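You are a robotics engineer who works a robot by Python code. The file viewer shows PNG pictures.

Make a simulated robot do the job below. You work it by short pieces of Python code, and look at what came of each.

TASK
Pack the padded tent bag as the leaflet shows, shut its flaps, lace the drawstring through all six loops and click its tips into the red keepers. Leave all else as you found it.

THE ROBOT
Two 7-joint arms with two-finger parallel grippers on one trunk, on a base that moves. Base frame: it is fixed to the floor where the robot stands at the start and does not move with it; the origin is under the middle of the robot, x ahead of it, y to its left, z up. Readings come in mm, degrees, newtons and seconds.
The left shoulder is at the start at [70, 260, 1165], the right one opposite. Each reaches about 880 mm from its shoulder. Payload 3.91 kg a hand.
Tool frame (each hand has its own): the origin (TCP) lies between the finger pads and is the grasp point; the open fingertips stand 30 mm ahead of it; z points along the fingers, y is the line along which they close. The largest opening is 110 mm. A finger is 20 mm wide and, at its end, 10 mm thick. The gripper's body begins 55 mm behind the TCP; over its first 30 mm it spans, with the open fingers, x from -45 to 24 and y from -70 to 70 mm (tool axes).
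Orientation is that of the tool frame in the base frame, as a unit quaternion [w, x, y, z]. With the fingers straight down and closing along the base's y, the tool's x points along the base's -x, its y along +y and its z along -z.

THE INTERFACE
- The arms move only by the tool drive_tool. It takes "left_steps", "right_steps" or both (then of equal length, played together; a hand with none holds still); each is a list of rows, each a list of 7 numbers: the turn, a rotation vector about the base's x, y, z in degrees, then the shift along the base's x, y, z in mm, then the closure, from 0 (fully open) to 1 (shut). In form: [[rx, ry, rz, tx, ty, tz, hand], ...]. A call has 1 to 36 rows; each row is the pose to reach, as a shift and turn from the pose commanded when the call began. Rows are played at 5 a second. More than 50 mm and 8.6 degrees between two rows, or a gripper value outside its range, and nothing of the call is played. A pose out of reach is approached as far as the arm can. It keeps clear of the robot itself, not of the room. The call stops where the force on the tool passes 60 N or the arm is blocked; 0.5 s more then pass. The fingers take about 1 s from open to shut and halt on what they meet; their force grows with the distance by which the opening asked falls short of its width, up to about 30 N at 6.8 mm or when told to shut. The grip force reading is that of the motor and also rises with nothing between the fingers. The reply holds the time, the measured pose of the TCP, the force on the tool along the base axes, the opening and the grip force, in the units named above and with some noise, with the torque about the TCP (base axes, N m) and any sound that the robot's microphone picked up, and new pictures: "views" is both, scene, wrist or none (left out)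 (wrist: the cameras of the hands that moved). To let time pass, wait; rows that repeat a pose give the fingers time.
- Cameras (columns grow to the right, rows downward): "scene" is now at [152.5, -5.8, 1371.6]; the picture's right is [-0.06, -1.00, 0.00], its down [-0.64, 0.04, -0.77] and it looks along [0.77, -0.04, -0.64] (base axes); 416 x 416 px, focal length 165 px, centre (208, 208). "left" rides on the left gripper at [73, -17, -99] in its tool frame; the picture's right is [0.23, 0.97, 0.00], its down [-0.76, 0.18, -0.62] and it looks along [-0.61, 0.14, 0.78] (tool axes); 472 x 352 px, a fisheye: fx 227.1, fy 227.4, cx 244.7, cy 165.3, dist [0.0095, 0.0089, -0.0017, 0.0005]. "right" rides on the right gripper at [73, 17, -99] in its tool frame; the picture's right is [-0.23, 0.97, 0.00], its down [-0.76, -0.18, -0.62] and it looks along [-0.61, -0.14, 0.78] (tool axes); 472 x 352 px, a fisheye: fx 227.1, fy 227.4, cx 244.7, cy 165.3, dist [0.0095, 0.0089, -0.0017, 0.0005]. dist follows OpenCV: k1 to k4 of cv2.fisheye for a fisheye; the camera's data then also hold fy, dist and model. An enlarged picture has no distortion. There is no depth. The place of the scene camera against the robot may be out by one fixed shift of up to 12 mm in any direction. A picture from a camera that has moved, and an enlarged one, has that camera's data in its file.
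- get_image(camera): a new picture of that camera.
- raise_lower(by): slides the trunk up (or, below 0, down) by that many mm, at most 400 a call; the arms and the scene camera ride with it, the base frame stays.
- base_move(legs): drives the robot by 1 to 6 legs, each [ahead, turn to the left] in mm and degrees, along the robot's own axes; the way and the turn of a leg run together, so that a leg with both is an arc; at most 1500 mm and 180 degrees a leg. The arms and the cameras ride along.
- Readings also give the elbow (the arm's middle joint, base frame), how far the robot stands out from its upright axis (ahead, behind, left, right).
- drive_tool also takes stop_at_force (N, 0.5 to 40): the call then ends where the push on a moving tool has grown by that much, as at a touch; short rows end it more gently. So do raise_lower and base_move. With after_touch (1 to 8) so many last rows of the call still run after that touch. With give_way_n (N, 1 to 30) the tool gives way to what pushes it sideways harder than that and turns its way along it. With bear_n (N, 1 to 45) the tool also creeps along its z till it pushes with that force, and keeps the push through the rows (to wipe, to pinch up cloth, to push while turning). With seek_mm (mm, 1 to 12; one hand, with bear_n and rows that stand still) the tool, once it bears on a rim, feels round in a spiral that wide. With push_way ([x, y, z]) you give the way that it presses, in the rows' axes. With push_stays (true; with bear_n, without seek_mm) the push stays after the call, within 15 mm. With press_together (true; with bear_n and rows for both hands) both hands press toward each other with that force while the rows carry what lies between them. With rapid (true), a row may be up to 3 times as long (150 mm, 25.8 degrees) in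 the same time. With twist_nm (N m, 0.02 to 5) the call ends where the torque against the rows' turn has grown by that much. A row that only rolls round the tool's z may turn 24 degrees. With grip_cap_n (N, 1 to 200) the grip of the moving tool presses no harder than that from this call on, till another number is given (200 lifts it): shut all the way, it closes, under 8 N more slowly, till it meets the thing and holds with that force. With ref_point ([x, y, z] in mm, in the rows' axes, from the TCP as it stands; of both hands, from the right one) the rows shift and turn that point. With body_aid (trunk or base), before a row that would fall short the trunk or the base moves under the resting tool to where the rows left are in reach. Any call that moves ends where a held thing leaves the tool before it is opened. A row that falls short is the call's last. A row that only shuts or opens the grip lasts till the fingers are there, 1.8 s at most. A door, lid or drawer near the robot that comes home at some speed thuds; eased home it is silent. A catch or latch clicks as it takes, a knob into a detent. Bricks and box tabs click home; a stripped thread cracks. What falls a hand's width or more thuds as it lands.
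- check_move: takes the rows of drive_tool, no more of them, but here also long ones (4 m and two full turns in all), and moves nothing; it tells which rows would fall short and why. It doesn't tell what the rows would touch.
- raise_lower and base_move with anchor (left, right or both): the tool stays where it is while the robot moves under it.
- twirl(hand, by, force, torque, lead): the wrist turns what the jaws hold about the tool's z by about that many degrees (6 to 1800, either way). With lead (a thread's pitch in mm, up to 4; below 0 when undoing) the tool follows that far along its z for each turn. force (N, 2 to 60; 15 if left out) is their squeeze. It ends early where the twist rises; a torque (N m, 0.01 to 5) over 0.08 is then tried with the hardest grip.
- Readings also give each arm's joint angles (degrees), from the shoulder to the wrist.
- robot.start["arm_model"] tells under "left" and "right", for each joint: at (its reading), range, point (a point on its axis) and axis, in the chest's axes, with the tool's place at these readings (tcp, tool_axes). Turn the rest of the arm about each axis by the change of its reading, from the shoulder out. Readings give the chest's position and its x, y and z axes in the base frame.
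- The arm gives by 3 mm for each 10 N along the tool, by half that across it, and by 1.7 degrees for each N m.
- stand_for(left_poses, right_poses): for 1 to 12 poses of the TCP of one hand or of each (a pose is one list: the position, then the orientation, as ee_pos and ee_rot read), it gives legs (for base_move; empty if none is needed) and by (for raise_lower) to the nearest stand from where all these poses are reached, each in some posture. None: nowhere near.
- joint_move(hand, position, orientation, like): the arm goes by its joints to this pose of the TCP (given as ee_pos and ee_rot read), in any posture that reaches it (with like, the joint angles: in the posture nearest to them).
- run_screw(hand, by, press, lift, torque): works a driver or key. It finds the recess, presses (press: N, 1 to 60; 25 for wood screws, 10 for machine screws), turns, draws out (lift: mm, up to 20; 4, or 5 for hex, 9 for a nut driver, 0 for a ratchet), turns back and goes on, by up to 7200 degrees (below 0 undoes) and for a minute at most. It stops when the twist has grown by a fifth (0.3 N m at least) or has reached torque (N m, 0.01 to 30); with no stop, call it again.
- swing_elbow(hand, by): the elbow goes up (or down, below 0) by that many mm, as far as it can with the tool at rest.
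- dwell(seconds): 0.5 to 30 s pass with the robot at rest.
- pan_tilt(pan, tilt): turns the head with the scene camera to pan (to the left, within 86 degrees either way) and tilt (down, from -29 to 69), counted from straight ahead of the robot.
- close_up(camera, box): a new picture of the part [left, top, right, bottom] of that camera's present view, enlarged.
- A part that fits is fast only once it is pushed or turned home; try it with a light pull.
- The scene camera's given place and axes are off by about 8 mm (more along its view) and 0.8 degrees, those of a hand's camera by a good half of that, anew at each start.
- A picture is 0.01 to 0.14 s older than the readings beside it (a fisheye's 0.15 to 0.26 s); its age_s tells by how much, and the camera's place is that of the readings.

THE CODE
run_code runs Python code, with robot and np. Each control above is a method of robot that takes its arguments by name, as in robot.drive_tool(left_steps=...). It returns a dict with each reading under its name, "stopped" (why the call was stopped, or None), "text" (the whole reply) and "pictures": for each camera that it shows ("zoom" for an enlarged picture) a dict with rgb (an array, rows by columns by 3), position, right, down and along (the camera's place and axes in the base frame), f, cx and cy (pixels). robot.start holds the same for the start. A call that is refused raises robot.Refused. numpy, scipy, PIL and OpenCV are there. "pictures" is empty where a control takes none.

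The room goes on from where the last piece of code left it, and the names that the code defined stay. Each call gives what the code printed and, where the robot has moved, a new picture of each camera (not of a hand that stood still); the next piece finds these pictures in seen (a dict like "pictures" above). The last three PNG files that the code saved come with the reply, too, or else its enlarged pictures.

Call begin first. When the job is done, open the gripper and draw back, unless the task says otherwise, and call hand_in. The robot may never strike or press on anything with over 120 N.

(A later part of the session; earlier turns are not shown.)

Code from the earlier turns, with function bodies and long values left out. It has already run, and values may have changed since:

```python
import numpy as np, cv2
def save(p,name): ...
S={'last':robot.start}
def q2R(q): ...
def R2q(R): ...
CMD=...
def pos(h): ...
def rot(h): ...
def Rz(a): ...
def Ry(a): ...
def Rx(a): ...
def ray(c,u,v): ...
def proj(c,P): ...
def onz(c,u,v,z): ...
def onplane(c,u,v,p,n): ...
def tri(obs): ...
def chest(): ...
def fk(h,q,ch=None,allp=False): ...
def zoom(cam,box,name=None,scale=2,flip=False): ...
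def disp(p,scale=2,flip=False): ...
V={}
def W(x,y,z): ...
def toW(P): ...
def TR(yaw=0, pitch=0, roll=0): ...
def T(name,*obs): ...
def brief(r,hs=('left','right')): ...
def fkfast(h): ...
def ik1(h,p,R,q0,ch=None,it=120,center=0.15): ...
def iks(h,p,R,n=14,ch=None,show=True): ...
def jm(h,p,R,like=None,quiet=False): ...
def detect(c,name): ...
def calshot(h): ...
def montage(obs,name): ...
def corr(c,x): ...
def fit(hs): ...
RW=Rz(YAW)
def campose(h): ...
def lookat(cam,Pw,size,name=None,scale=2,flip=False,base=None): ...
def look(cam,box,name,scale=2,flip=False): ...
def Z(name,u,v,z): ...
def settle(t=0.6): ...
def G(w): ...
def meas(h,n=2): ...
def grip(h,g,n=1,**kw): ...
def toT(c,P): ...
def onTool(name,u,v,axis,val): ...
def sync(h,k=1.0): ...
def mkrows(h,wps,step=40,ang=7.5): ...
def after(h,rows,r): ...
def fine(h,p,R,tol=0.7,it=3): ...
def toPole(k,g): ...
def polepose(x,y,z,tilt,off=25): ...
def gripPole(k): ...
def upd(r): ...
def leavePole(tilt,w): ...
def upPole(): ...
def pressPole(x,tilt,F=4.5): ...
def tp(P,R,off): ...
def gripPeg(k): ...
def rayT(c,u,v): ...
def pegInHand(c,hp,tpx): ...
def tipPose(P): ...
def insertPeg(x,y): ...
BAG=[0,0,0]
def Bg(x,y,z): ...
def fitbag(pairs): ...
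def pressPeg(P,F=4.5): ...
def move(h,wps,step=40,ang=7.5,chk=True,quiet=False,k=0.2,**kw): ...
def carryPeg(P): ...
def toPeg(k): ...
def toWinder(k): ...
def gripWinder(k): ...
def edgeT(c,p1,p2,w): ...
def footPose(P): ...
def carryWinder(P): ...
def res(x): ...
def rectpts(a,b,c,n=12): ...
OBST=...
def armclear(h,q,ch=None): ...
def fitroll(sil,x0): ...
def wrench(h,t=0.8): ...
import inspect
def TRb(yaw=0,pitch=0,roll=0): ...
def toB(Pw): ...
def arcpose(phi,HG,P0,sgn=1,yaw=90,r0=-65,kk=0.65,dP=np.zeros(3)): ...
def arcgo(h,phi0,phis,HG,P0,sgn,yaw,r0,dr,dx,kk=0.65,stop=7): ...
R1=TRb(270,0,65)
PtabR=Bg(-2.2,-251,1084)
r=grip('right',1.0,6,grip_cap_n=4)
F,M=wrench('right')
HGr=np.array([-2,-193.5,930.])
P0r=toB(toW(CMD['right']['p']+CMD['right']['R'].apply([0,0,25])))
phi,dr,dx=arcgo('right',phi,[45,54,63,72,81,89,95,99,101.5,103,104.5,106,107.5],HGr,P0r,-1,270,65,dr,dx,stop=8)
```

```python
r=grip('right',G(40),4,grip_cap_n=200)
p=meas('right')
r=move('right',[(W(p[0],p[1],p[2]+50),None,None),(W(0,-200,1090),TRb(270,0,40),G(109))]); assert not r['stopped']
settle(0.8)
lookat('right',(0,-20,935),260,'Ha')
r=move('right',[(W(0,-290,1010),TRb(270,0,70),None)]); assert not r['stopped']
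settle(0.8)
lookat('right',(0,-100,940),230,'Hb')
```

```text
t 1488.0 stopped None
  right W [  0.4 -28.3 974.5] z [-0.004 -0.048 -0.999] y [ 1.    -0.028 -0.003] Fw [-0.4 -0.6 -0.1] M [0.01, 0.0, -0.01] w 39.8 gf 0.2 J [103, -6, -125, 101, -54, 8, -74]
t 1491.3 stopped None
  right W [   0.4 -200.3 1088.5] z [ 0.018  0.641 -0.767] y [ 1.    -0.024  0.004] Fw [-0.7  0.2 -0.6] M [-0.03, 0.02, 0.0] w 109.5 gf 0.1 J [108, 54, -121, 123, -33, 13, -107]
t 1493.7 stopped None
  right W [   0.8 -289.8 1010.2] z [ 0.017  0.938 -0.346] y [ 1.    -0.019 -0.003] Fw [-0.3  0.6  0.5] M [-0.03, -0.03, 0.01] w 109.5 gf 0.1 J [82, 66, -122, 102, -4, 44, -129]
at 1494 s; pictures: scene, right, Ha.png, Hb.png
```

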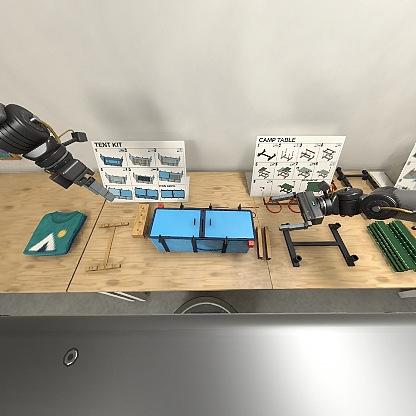

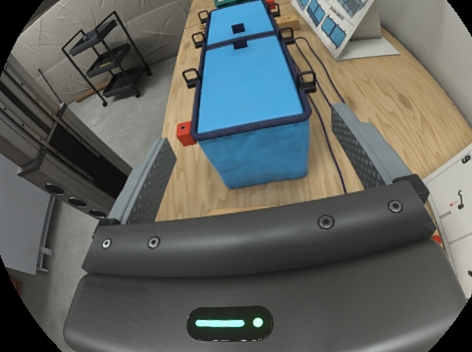

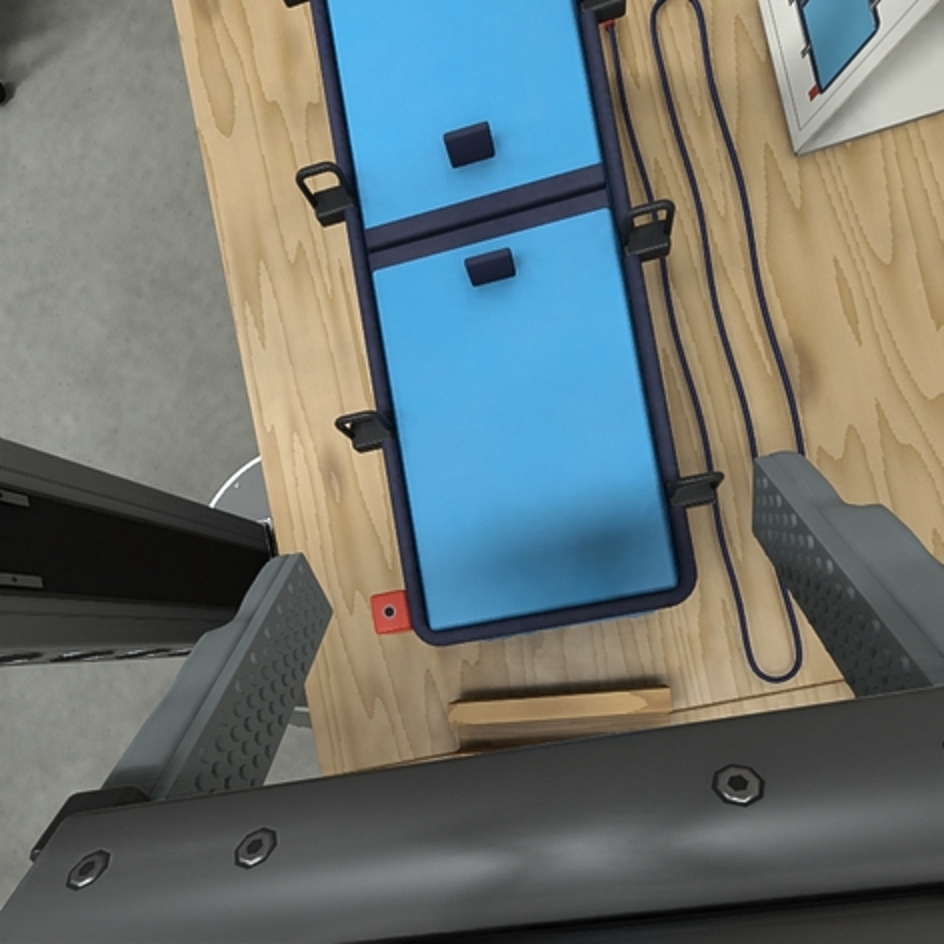

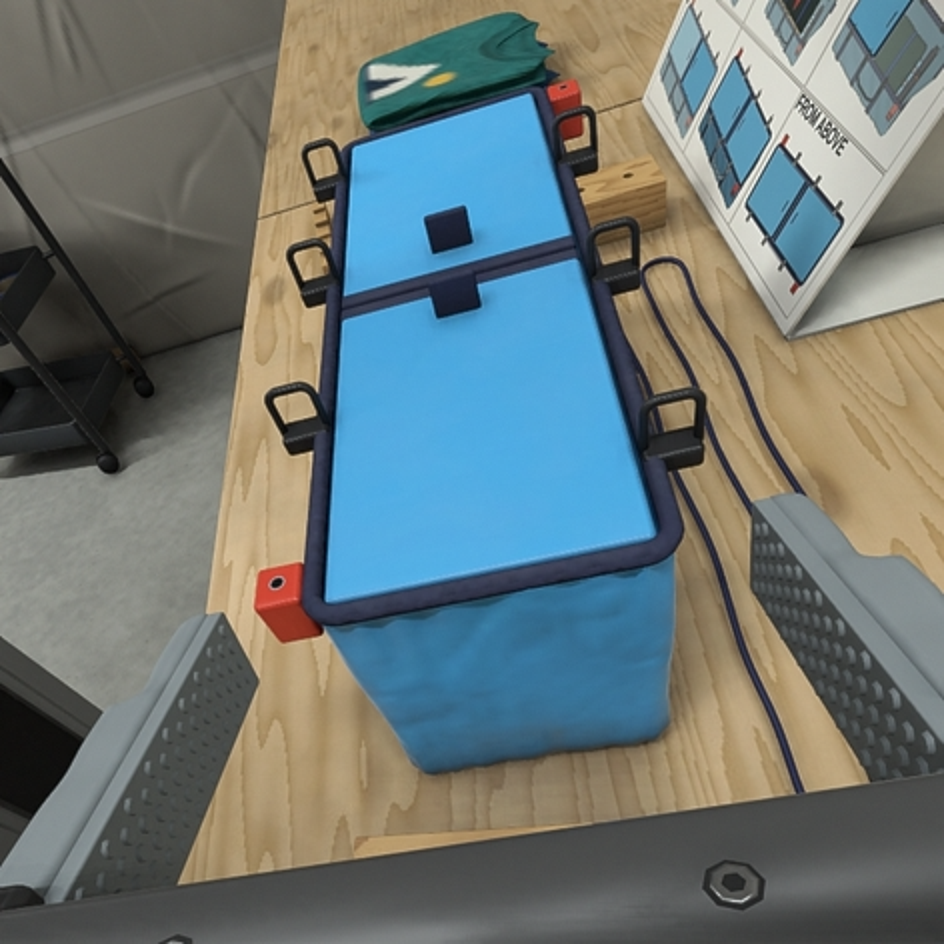

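```python
bb=campose('right')
lookat('right',Bg(77,-157,945),62,'Hc',base=bb)
lookat('right',Bg(-77,-179,935),62,'Hd',base=bb)
lookat('right',Bg(-77,-95,945),62,'He',base=bb)
```

```text
at 1494 s; pictures: Hc.png, Hd.png, He.png
```

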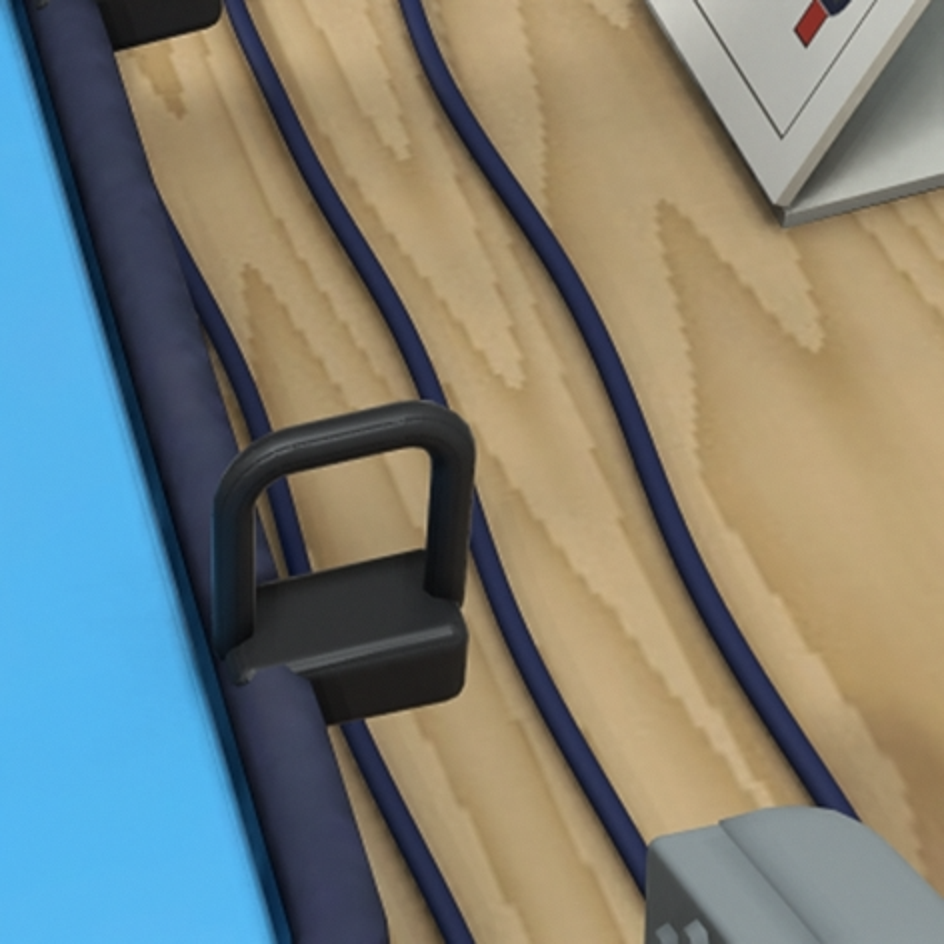

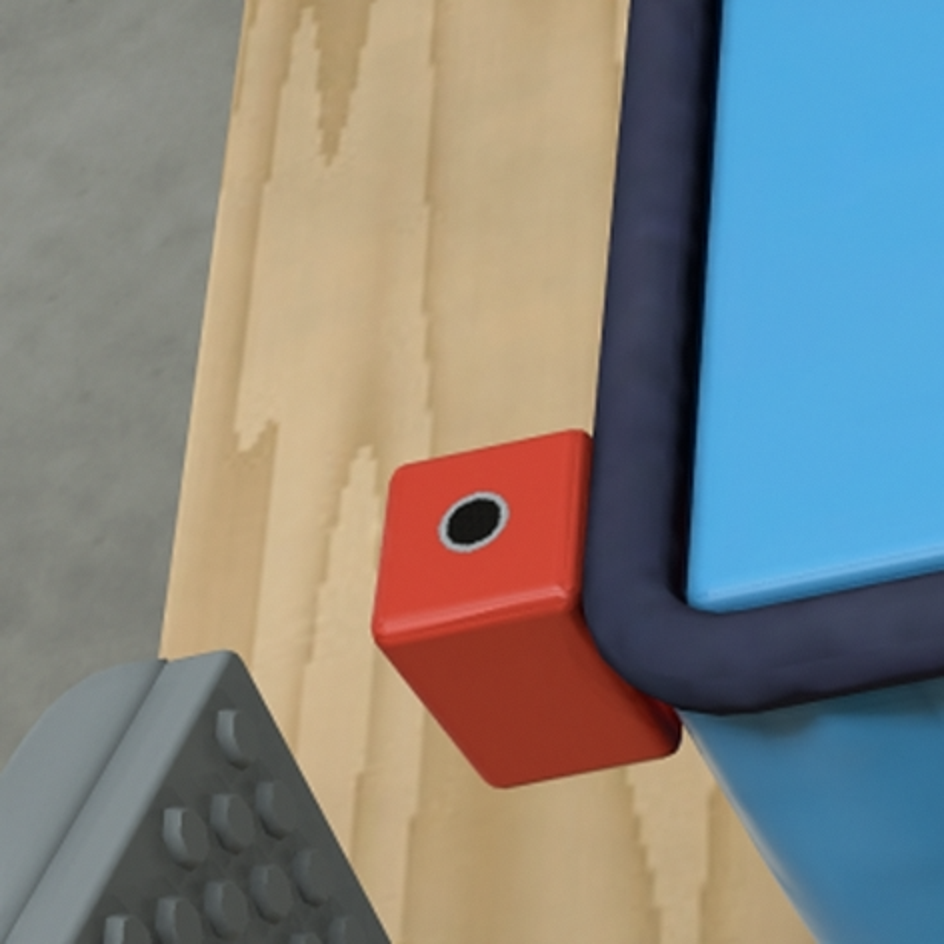

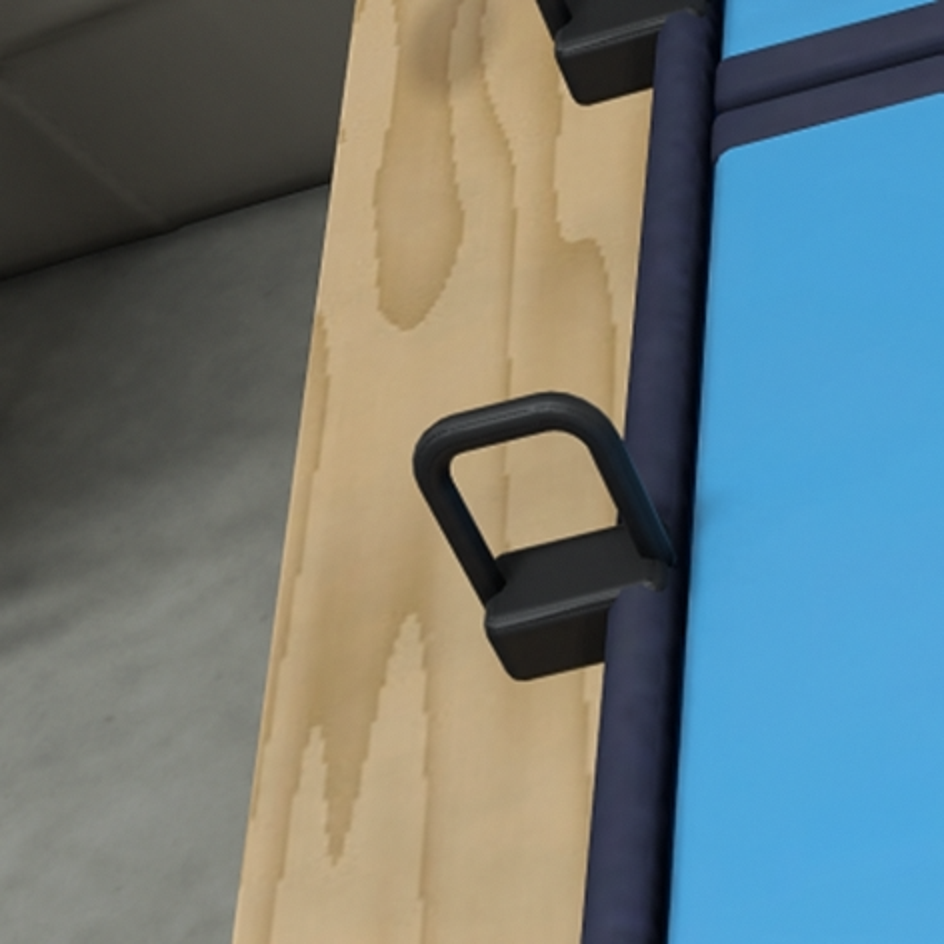

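```python
for n,a_,b_ in [('F2',(316,170),(307,246)),('F3',(352,417),(288,388)),('R2',(653,206),(618,225)),('R3',(703,478),(677,396)),('kF',(388,611),(277,583))]:
    P=T(n,('Ha',*a_),('Hb',*b_)); print('   B',np.round(toB(P),1))
r=move('right',[(W(0,-330,1100),TRb(240,0,40),None)]); assert not r['stopped']
r=move('left',[(W(0,200,1090),TRb(90,0,-40),G(109))]); assert not r['stopped']
settle(0.8); lookat('left',(0,70,935),260,'Hf')
r=move('left',[(W(0,280,1030),TRb(90,0,-70),None)]); assert not r['stopped']
settle(0.8); lookat('left',(0,100,940),230,'Hg')
```

```text
F2 W [-71.8  35.  951.9] [0.1, 0.1]
   B [-73.   33.  951.9]
F3 W [-76.6 -86.3 953.1] [0.7, 0.7]
   B [-74.7 -88.5 953.1]
R2 W [ 74.6 -29.8 950. ] [0.3, 0.3]
   B [ 75.  -28.1 950. ]
R3 W [  69.5 -152.3  951.5] [0.6, 0.6]
   B [  73.  -150.7  951.5]
kF W [ -85.1 -176.3  934. ] [0.1, 0.1]
   B [ -80.9 -178.6  934. ]
t 1496.0 stopped None
  right W [  -1.  -329.4 1101.5] z [ 0.02   0.639 -0.769] y [ 0.856 -0.408 -0.318] Fw [-0.5 -0.6 -0.5] M [-0.04, 0.01, -0.01] w 109.5 gf 0.2 J [110, 70, -118, 115, -47, 28, -95]
t 1498.3 stopped None
  left W [   0.2  200.9 1089.3] z [-0.018 -0.645 -0.764] y [-1.     0.026  0.002] Fw [ 0.   0.2 -0.4] M [0.02, 0.02, 0.02] w 109.0 gf 0.0 J [108, 55, -120, 121, -35, 19, -112]
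t 1500.6 stopped None
  left W [   0.8  279.3 1030.3] z [-0.029 -0.939 -0.343] y [-0.999  0.032 -0.005] Fw [-0.3  0.2  1. ] M [0.0, -0.04, 0.01] w 109.0 gf 0.0 J [87, 66, -123, 101, -8, 49, -130]
at 1501 s; pictures: scene, right, left, Hf.png, Hg.png
```

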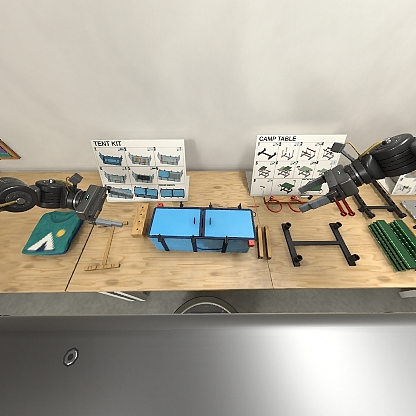

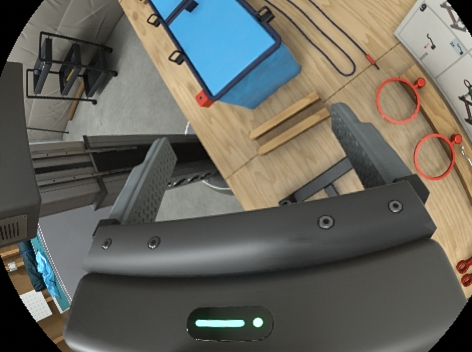

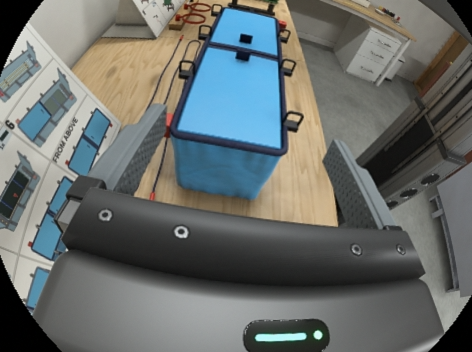

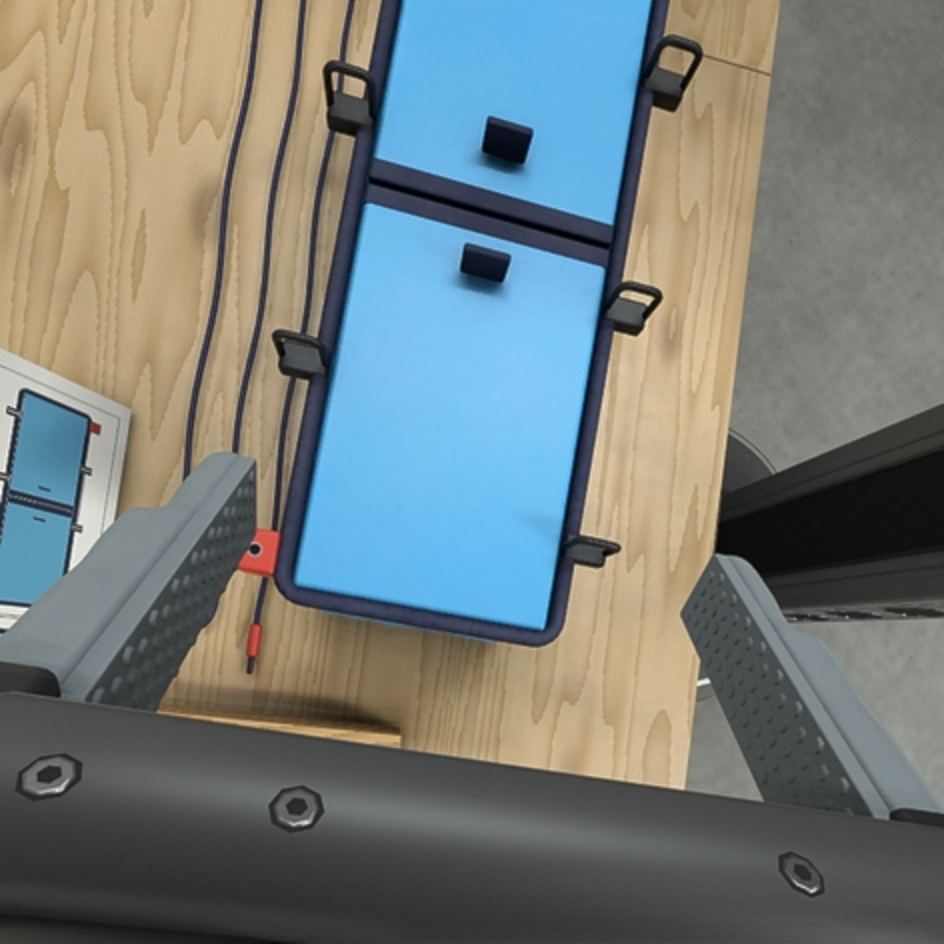

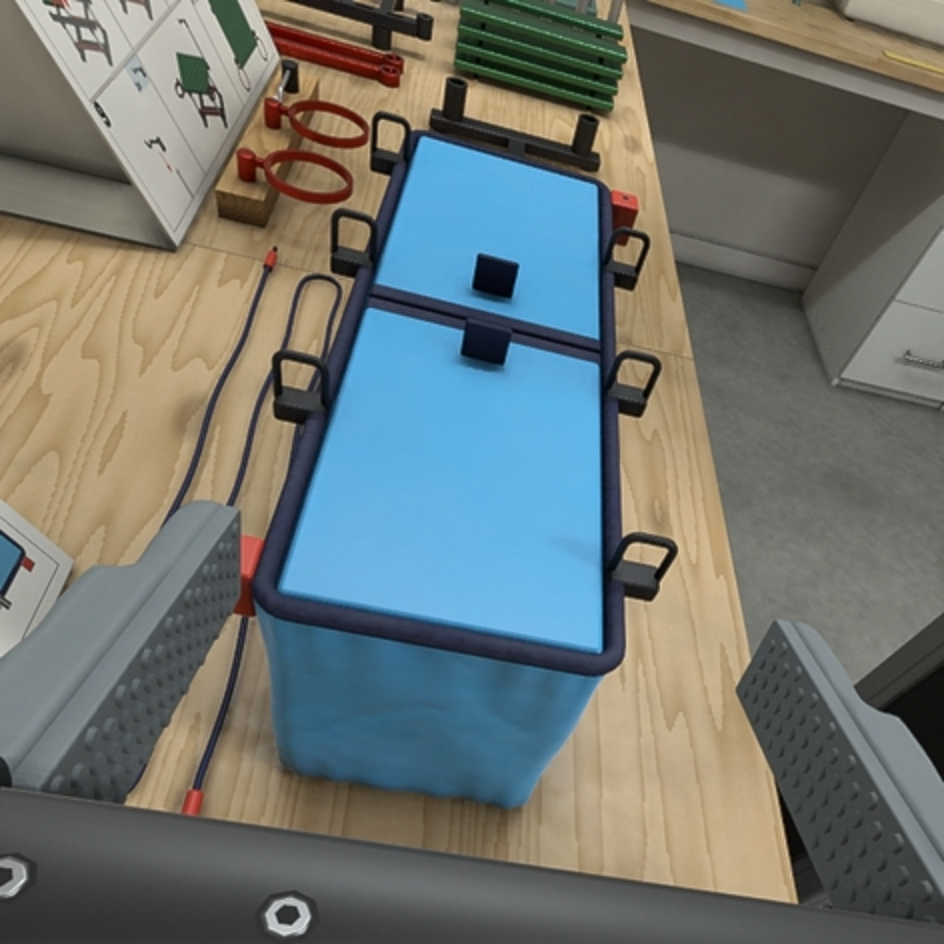

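```python
obs={'F1':[('Hb',318,143),('Hf',598,547),('Hg',651,539)],
'F2':[('Ha',316,170),('Hb',307,246),('Hf',640,289),('Hg',639,357)],
'F3':[('Ha',352,417),('Hb',288,388),('Hf',682,41),('Hg',633,233)],
'R1':[('Hb',577,111),('Hf',297,337),('Hg',298,359)],
'R2':[('Ha',653,206),('Hb',618,225),('Hf',347,67),('Hg',353,215)],
'R3':[('Ha',703,478),('Hb',677,396),('Hg',391,119)],
'kF':[('Ha',388,611),('Hb',277,583),('Hg',626,199)],
'kR':[('Hb',563,88),('Hf',255,548)]}
LP={}
for n,o in obs.items():
    LP[n]=T(n,*o); print('   B',np.round(toB(LP[n]),1))
# loop R3 outline on its plane
nB=RW.apply(Rz(BAG[2]).apply([0,1,0]))
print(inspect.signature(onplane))
for lab,(u,v) in dict(in_left=(256,560),in_right=(430,500),in_top=(340,461),out_top=(335,415),out_left=(214,560),out_right=(472,500),floor=(340,612)).items():
    print(lab,np.round(toB(toW(onplane(V['Hc'],u,v,W(*LP['R3']),nB))),1))
```

```text
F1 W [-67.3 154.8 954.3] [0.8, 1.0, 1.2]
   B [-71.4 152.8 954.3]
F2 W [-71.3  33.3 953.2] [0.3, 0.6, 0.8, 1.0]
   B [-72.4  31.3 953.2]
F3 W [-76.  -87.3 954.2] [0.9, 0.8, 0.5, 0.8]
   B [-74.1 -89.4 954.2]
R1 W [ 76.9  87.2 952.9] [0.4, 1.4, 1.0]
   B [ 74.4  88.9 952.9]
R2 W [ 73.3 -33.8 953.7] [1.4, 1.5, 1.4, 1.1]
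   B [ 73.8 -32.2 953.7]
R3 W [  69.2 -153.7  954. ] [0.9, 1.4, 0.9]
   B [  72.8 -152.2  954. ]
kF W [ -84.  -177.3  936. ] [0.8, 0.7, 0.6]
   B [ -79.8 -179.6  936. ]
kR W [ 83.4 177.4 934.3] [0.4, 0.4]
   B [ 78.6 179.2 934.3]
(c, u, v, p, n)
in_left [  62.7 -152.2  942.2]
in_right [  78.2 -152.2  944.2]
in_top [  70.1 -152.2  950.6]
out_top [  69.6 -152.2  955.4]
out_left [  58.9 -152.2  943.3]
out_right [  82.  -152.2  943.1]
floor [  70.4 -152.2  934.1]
at 1501 s; pictures: none, as the robot has not moved
```

```python
LB={'F1':(-73.2,152.2),'F2':(-73.2,31.3),'F3':(-73.2,-89.4),'R1':(73.2,89.4),'R2':(73.2,-31.3),'R3':(73.2,-152.2),'kF':(-79.2,-179.3),'kR':(79.2,179.3)}
fitbag([(LB[n],LP[n]) for n in LB])
OBST.pop('flapL'); OBST.pop('flapR')
r=move('left',[(W(60,260,1080),TRb(90,0,-30),None),(W(115,235,985),TR(90,0,-25),None)]); assert not r['stopped']
print(armclear('left',r['left_joint angles']))
settle(0.8); bb=campose('left'); lookat('left',(120,200,795),120,'Ta',base=bb)
lookat('left',(105.6,228,795),60,'Tb',base=bb)
r=move('right',[(W(60,-260,1080),TR(270,0,30),None),(W(135,-230,1000),TR(270,0,25),None)]); assert not r['stopped']
print(armclear('right',r['right_joint angles']))
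settle(0.8); lookat('right',(140,-150,795),220,'Tc')
```

```text
BAG [ 0.51  0.06 -1.66] [-1.  -0.4 -0.4  0.1  0.8  0.1 -0.6  0.1 -0.5  0.5  0.1 -0.5  0.2  0.4
  1.5 -0.4]
t 1504.3 stopped None
  left W [114.8 234.4 984.5] z [ 0.003 -0.425 -0.905] y [-1.    -0.004 -0.001] Fw [-0.4  0.7 -0.2] M [-0.03, 0.03, 0.03] w 109.0 gf 0.1 J [99, 38, -125, 91, -40, 21, -123]
{'leafL': 138, 'leafR': 540, 'bag': 154}
t 1507.2 stopped None
  right W [ 135.9 -232.1 1000.9] z [-0.007  0.427 -0.904] y [ 1.     0.005 -0.005] Fw [ 0.5 -0.2  0.2] M [0.02, 0.0, -0.01] w 109.5 gf 0.1 J [100, 35, -124, 88, -40, 24, -120]
{'leafL': 361, 'leafR': 158, 'bag': 173}
at 1508 s; pictures: scene, right, left, Ta.png, Tb.png, Tc.png
```

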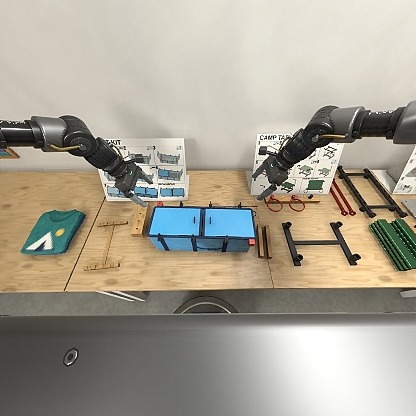

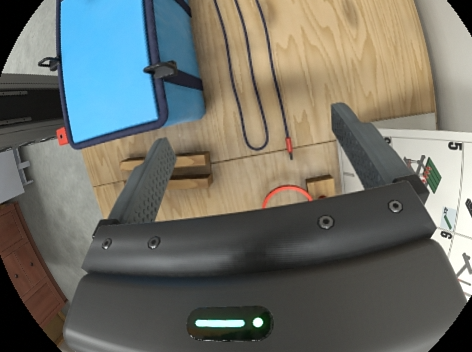

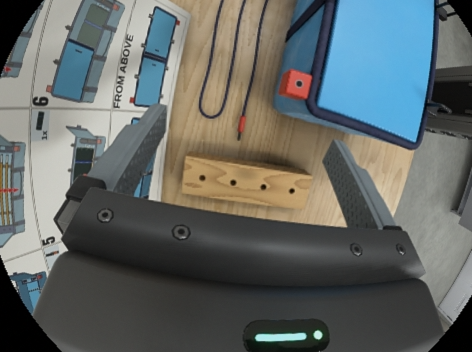

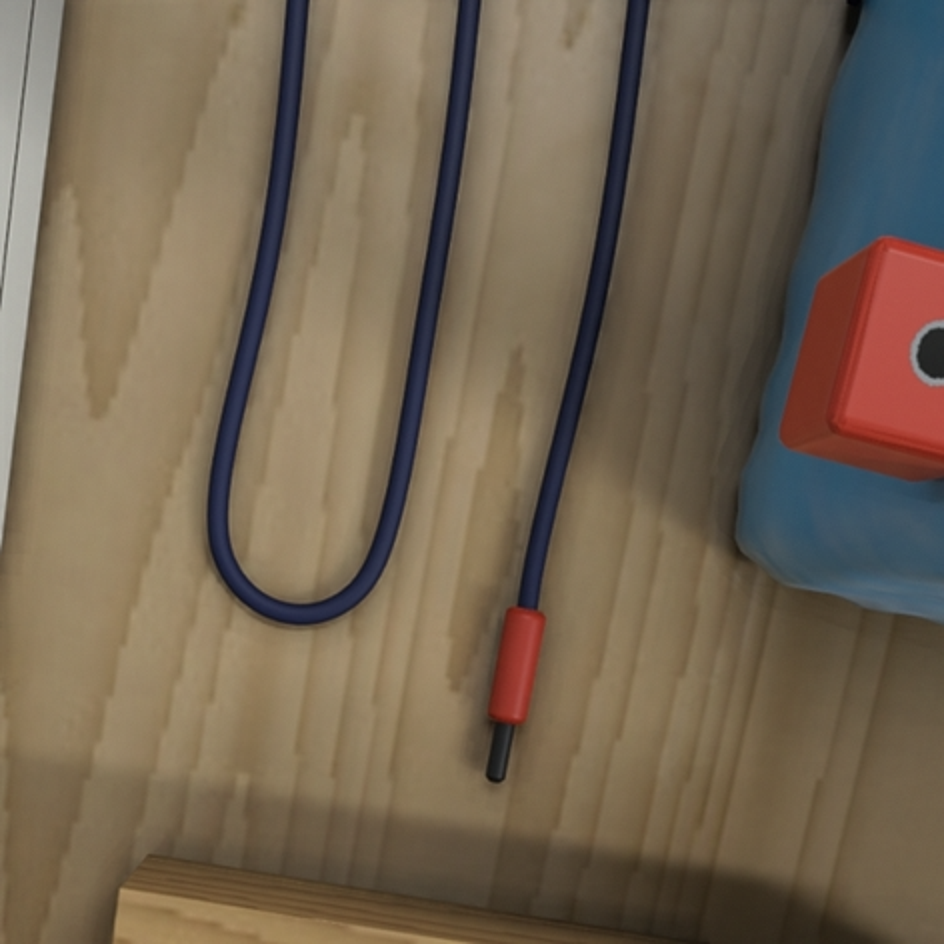

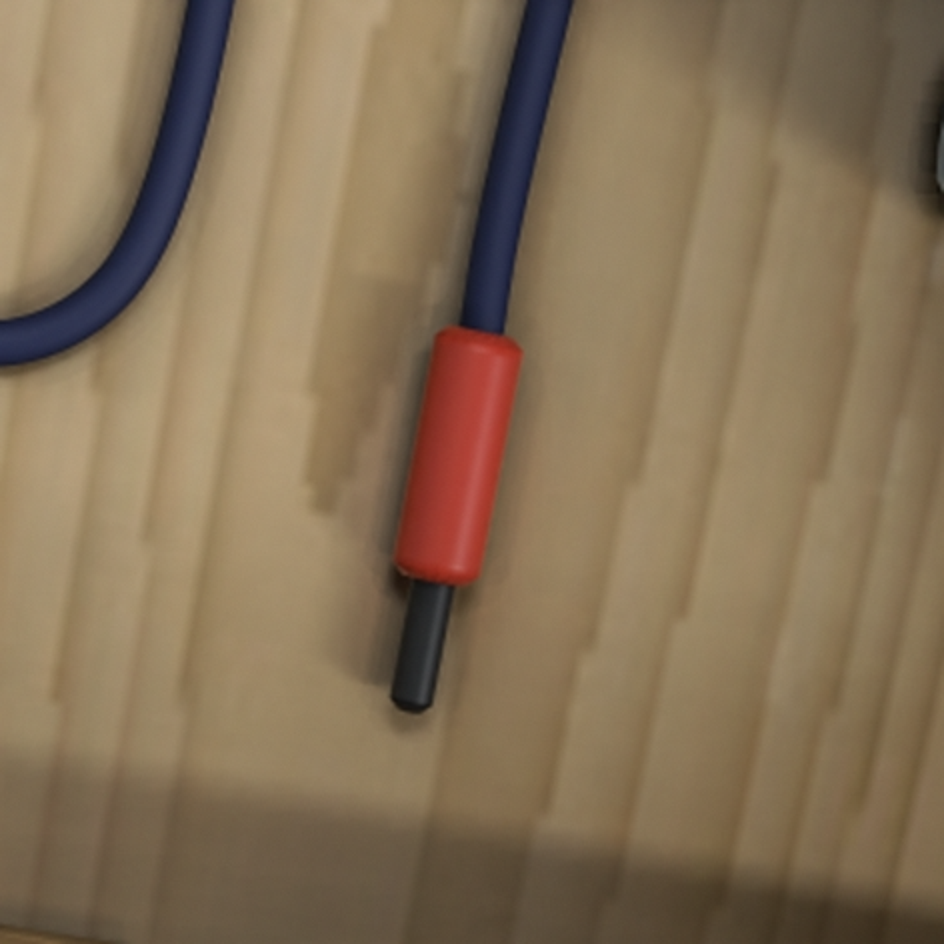

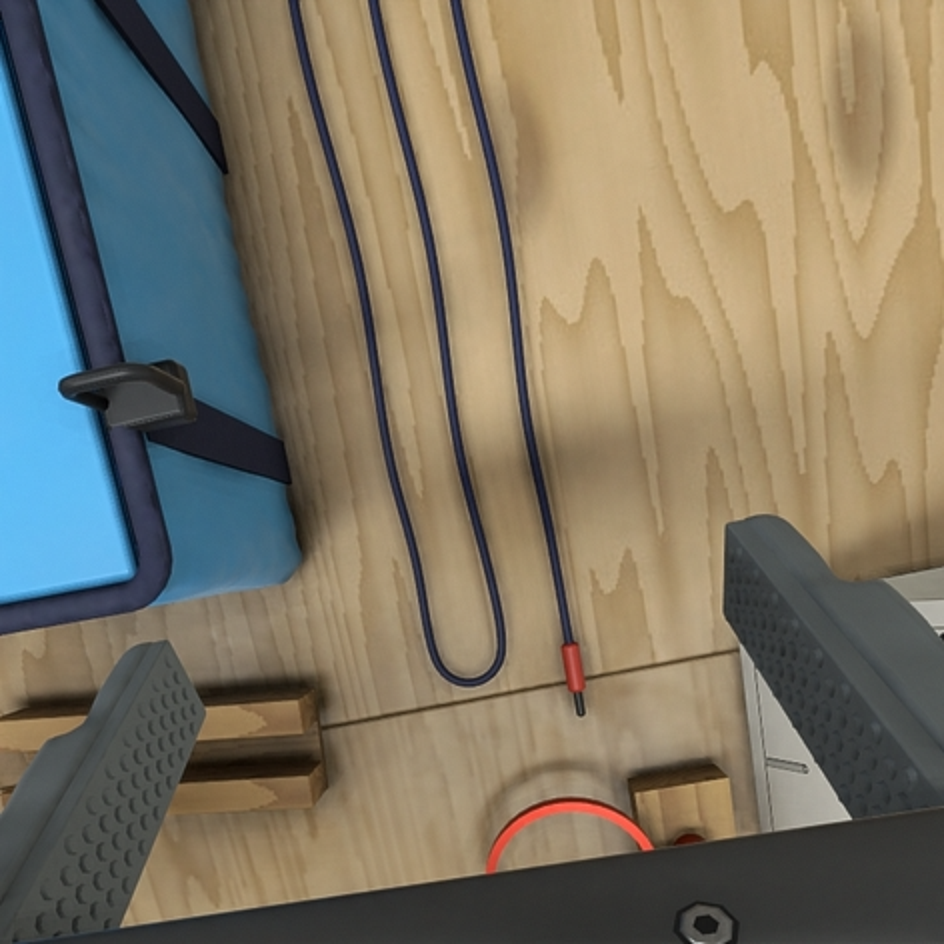

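```python
import cv2
zt=794.3
print('A rear',Z('Tb',482,332,zt),'front',Z('Tb',435,580,zt),'pin',Z('Tb',411,711,zt),'dia',np.linalg.norm(Z('Tb',414,450,zt)-Z('Tb',500,466,zt)),'pin dia',np.linalg.norm(Z('Tb',402,640,zt)-Z('Tb',445,648,zt)),'cord',np.linalg.norm(Z('Tb',494,150,zt)-Z('Tb',537,158,zt)))
print('U left',Z('Ta',303,613,792.5),Z('Ta',220,520,792.5),Z('Ta',395,510,792.5))
print('U right',Z('Tc',469,682,792.5),'B rear',Z('Tc',569,645,zt),'B front',Z('Tc',576,691,zt),Z('Tc',581,716,zt))
def redmask(c):
    im=c['rgb'].astype(float); r_,g_,b_=im[...,0],im[...,1],im[...,2]
    return ((r_>1.9*g_)&(r_>1.9*b_)&(r_>45)).astype(np.uint8)
def sleeve(c,Pw,z,hint=None,show=True):
    # red blob nearest to Pw; centre and axis on plane z (work frame)
    m=redmask(c); m=cv2.morphologyEx(m,cv2.MORPH_OPEN,np.ones((3,3),np.uint8))
    n,lab,st,cen=cv2.connectedComponentsWithStats(m); u0=proj(c,W(*Pw)); best=None
    for i in range(1,n):
        if st[i,4]<120: continue
        d=np.linalg.norm(cen[i]-u0)
        if best is None or d<best[0]: best=(d,i)
    if best is None: return None
    cs,_=cv2.findContours((lab==best[1]).astype(np.uint8),cv2.RETR_EXTERNAL,cv2.CHAIN_APPROX_NONE)
    pts=np.array([toW(onz(c,u,v,z))[:2] for u,v in max(cs,key=len)[::2,0].astype(float)],np.float32)
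    (cx,cy),(w_,h_),an=cv2.minAreaRect(pts)
    if w_<h_: w_,h_,an=h_,w_,an+90
    d=np.array([np.cos(np.radians(an)),np.sin(np.radians(an))])
    if hint is not None and d@np.array(hint[:2])<0: d=-d
    ang=np.degrees(np.arctan2(d[1],d[0]))
    if show: print('sleeve centre',np.round([cx,cy],1),'len',round(w_,1),'wid',round(h_,1),'dir',round(ang,1))
    return dict(c=np.array([cx,cy,z]),d=np.r_[d,0],L=w_,w=h_,ang=ang)
sA=sleeve(V['Tb'],(105,225,zt),zt,(0,1)); sB=sleeve(V['Tc'],(171,-265,zt),zt,(0,-1))
```

```text
A rear [108.4 214.1 794.3] front [108.3 236.2 794.3] pin [108.3 248.1 794.3] dia 7.800640999302555 pin dia 3.9000000000000057 cord 3.799999999999997
U left [150.4 223.2 792.5] [168.4 209.2 792.5] [136.5 201.  792.5]
U right [ 123.  -261.1  792.5] B rear [ 170.  -252.9  794.3] B front [ 169.7 -274.   794.3] [ 170.  -285.8  794.3]
sleeve centre [108.4 225.2] len 22.5 wid 7.8 dir 90.0
sleeve centre [ 170.1 -263. ] len 22.5 wid 7.7 dir -92.0
at 1508 s; pictures: none, as the robot has not moved
```

```python
r=move('right',[(W(60,-300,1100),TR(240,0,25),None)]); assert not r['stopped']
RA=TR(90,0,-20)
PA=np.array([108.4,222.5,794.0])
r=move('left',[(tp(PA+[0,10,60],RA,30),RA,G(26))]); assert not r['stopped']
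fine('left',toW(tp(PA+[0,8,25],RA,30)),RA); settle(0.6)
print(armclear('left',S['last']['left_joint angles']))
c=lookat('left',(108,225,795),90,'Td'); s=sleeve(c,(108,225,zt),zt,(0,1))
```

```text
t 1509.6 stopped None
  right W [  59.3 -299.9 1097.6] z [ 0.001  0.424 -0.906] y [ 0.868 -0.45  -0.21 ] Fw [-0.3  1.3  0.1] M [0.0, 0.01, 0.0] w 109.5 gf 0.1 J [113, 52, -119, 108, -54, 24, -90]
t 1511.6 stopped None
  left W [106.8 242.  882.6] z [-0.002 -0.343 -0.939] y [-1.     0.001  0.002] Fw [0.3 0.3 0. ] M [-0.02, 0.03, 0.04] w 25.9 gf 0.1 J [86, 34, -124, 83, -38, 14, -128]
{'leafL': 101, 'leafR': 526, 'bag': 55}
sleeve centre [107.2 224.3] len 22.7 wid 7.9 dir 90.0
at 1519 s; pictures: scene, right, left, Td.png
```

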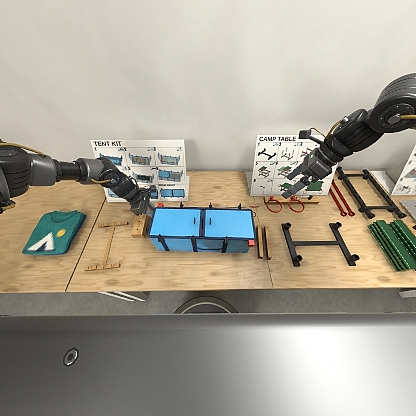

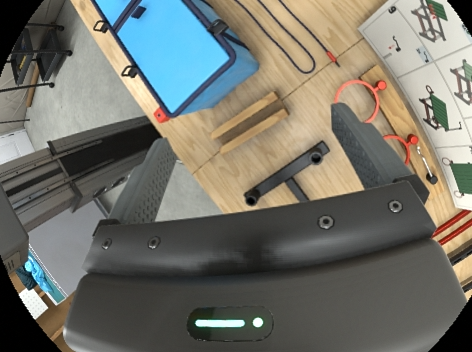

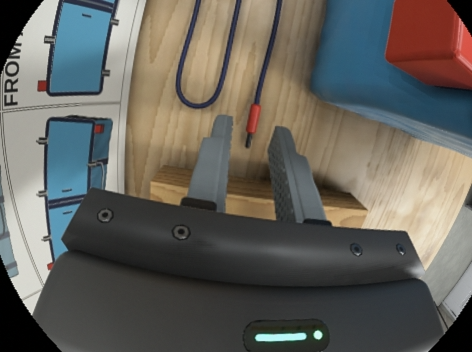

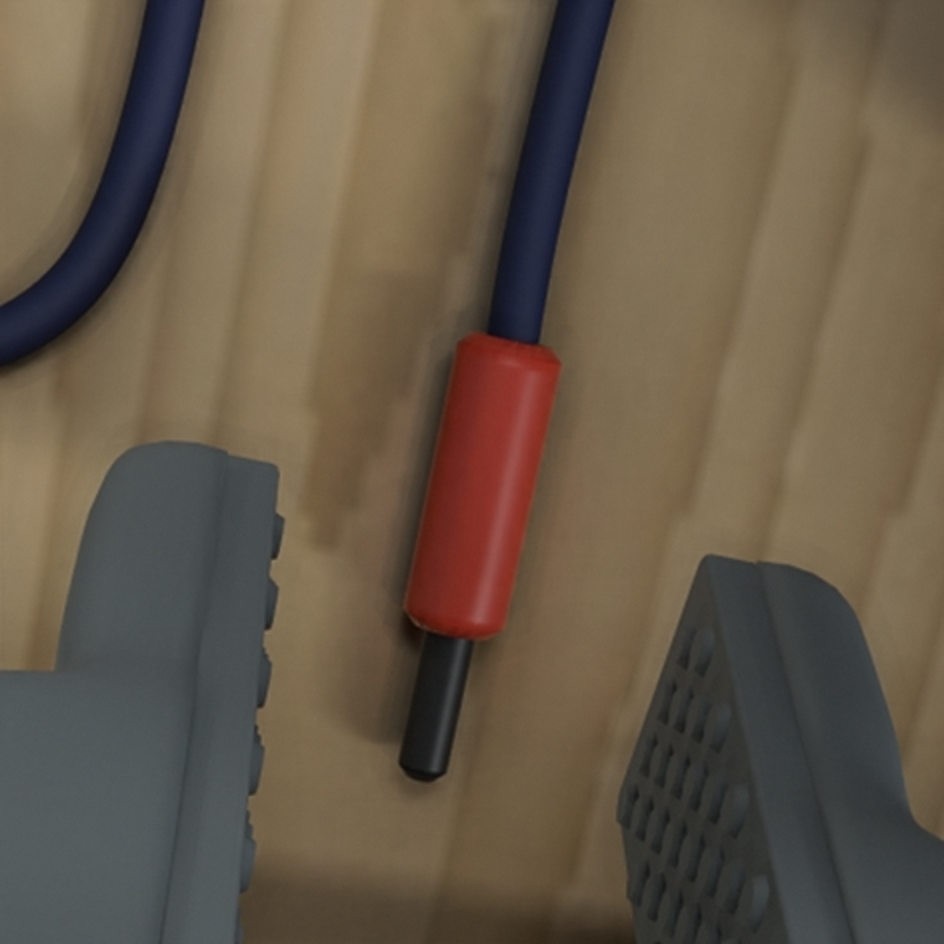

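```python
def tipW(h,off=30): return toW(pos(h)+rot(h).apply([0,0,off]))
def rel(h,dW,step=10,g=None,**kw):
    return move(h,[(CMD[h]['p']+RW.apply(np.array(dW,float)),None,g)],step=step,chk=False,k=0,**kw)
def touch(h,depth,f=2.0,back=1.0,step=0.8):
    r=rel(h,[0,0,-depth],step=step,stop_at_force=f,quiet=True)
    F,_=wrench(h,0.5); z=tipW(h)[2]; print('touch',r['stopped'],'tip z',round(z,1),'F',F)
    if r['stopped'] or F[2]>1.5:
        rel(h,[0,0,back+0.3*max(F[2],0)],step=1,quiet=True); F,_=wrench(h,0.5); print('  backed: tip',np.round(tipW(h),1),'F',F)
    return r
PA=np.array([107.4,222.0,794.0])
r=move('left',[(tp(PA+[0,0,5],RA,30),RA,G(20))],step=6,stop_at_force=4,quiet=True); assert not r['stopped']
fine('left',toW(tp(PA+[0,0,5],RA,30)),RA,it=2)
touch('left',9)
r=grip('left',1.0,5,grip_cap_n=20)
c=lookat('left',(108,225,795),90,'Te')
```

```text
t 1526.1 stopped stopped in row 9 (left hand): the force on the tool changed by as much as was asked; the commanded pose now lies on the row's line, as far along as the tool got
  left W [108. 232. 822.] z [-0.001 -0.345 -0.939] y [-1.     0.002  0.   ] Fw [0.1 1.1 1.1] M [0.02, 0.0, -0.02] w 19.6 gf 0.0 J [79, 30, -124, 74, -34, 14, -131]
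touch stopped in row 9 (left hand): the force on the tool changed by as much as was asked; the commanded pose now lies on the row's line, as far along as the tool got tip z 794.7 F [ 0.6 -0.2  0.4]
  backed: tip [106.7 222.1 793.6] F [ 0.2 -0.1  0.5]
t 1529.5 stopped None
  left W [107.  232.5 822.3] z [ 0.001 -0.343 -0.939] y [-1.    -0.001 -0.001] Fw [0.2 1.3 2.1] M [0.01, 0.02, 0.0] w 6.7 gf 21.2 J [79, 30, -124, 74, -34, 14, -131]
at 1530 s; pictures: scene, left, Te.png
```

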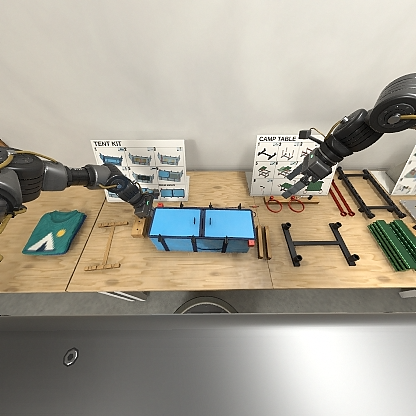

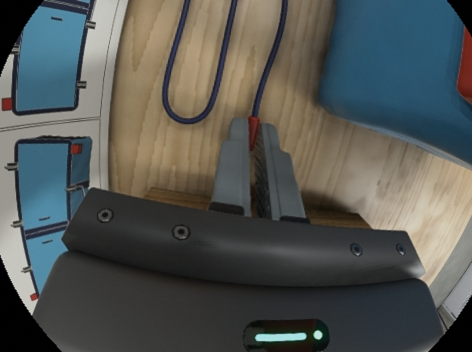

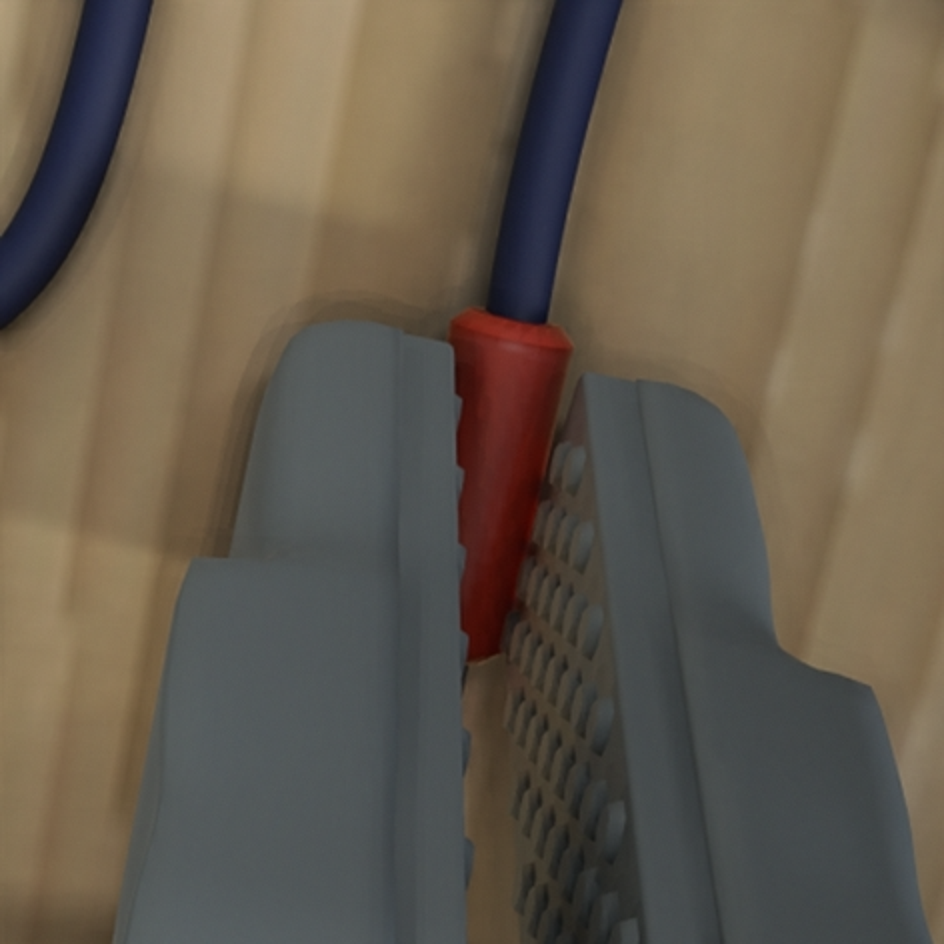

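```python
r=move('left',[(tp((112,226,830),RA,30),RA,None),(tp((116,220,915),RA,30),RA,None)],step=15,stop_at_force=5); assert not r['stopped']
r=move('left',[(tp((118,150,965),RA,30),RA,None),(tp((118,30,985),RA,30),RA,None)],step=15); assert not r['stopped']
settle(0.6)
lookat('left',(110,20,950),200,'Tf')
look('scene',[130,150,290,290],'sc')
```

```text
t 1534.8 stopped None
  left W [116.  231.1 942.9] z [ 0.001 -0.343 -0.939] y [-1.    -0.001 -0.001] Fw [-0.3 -0.6  0.5] M [-0.02, -0.03, -0.02] w 6.8 gf 21.2 J [93, 35, -122, 87, -44, 16, -125]
t 1538.4 stopped None
  left W [ 117.    40.1 1012. ] z [ 0.003 -0.341 -0.94 ] y [-1.    -0.009  0.001] Fw [-0.2  0.5  0. ] M [0.01, 0.0, 0.03] w 6.8 gf 21.5 J [97, 15, -113, 87, -49, 14, -104]
at 1539 s; pictures: scene, left, Tf.png, sc.png
```

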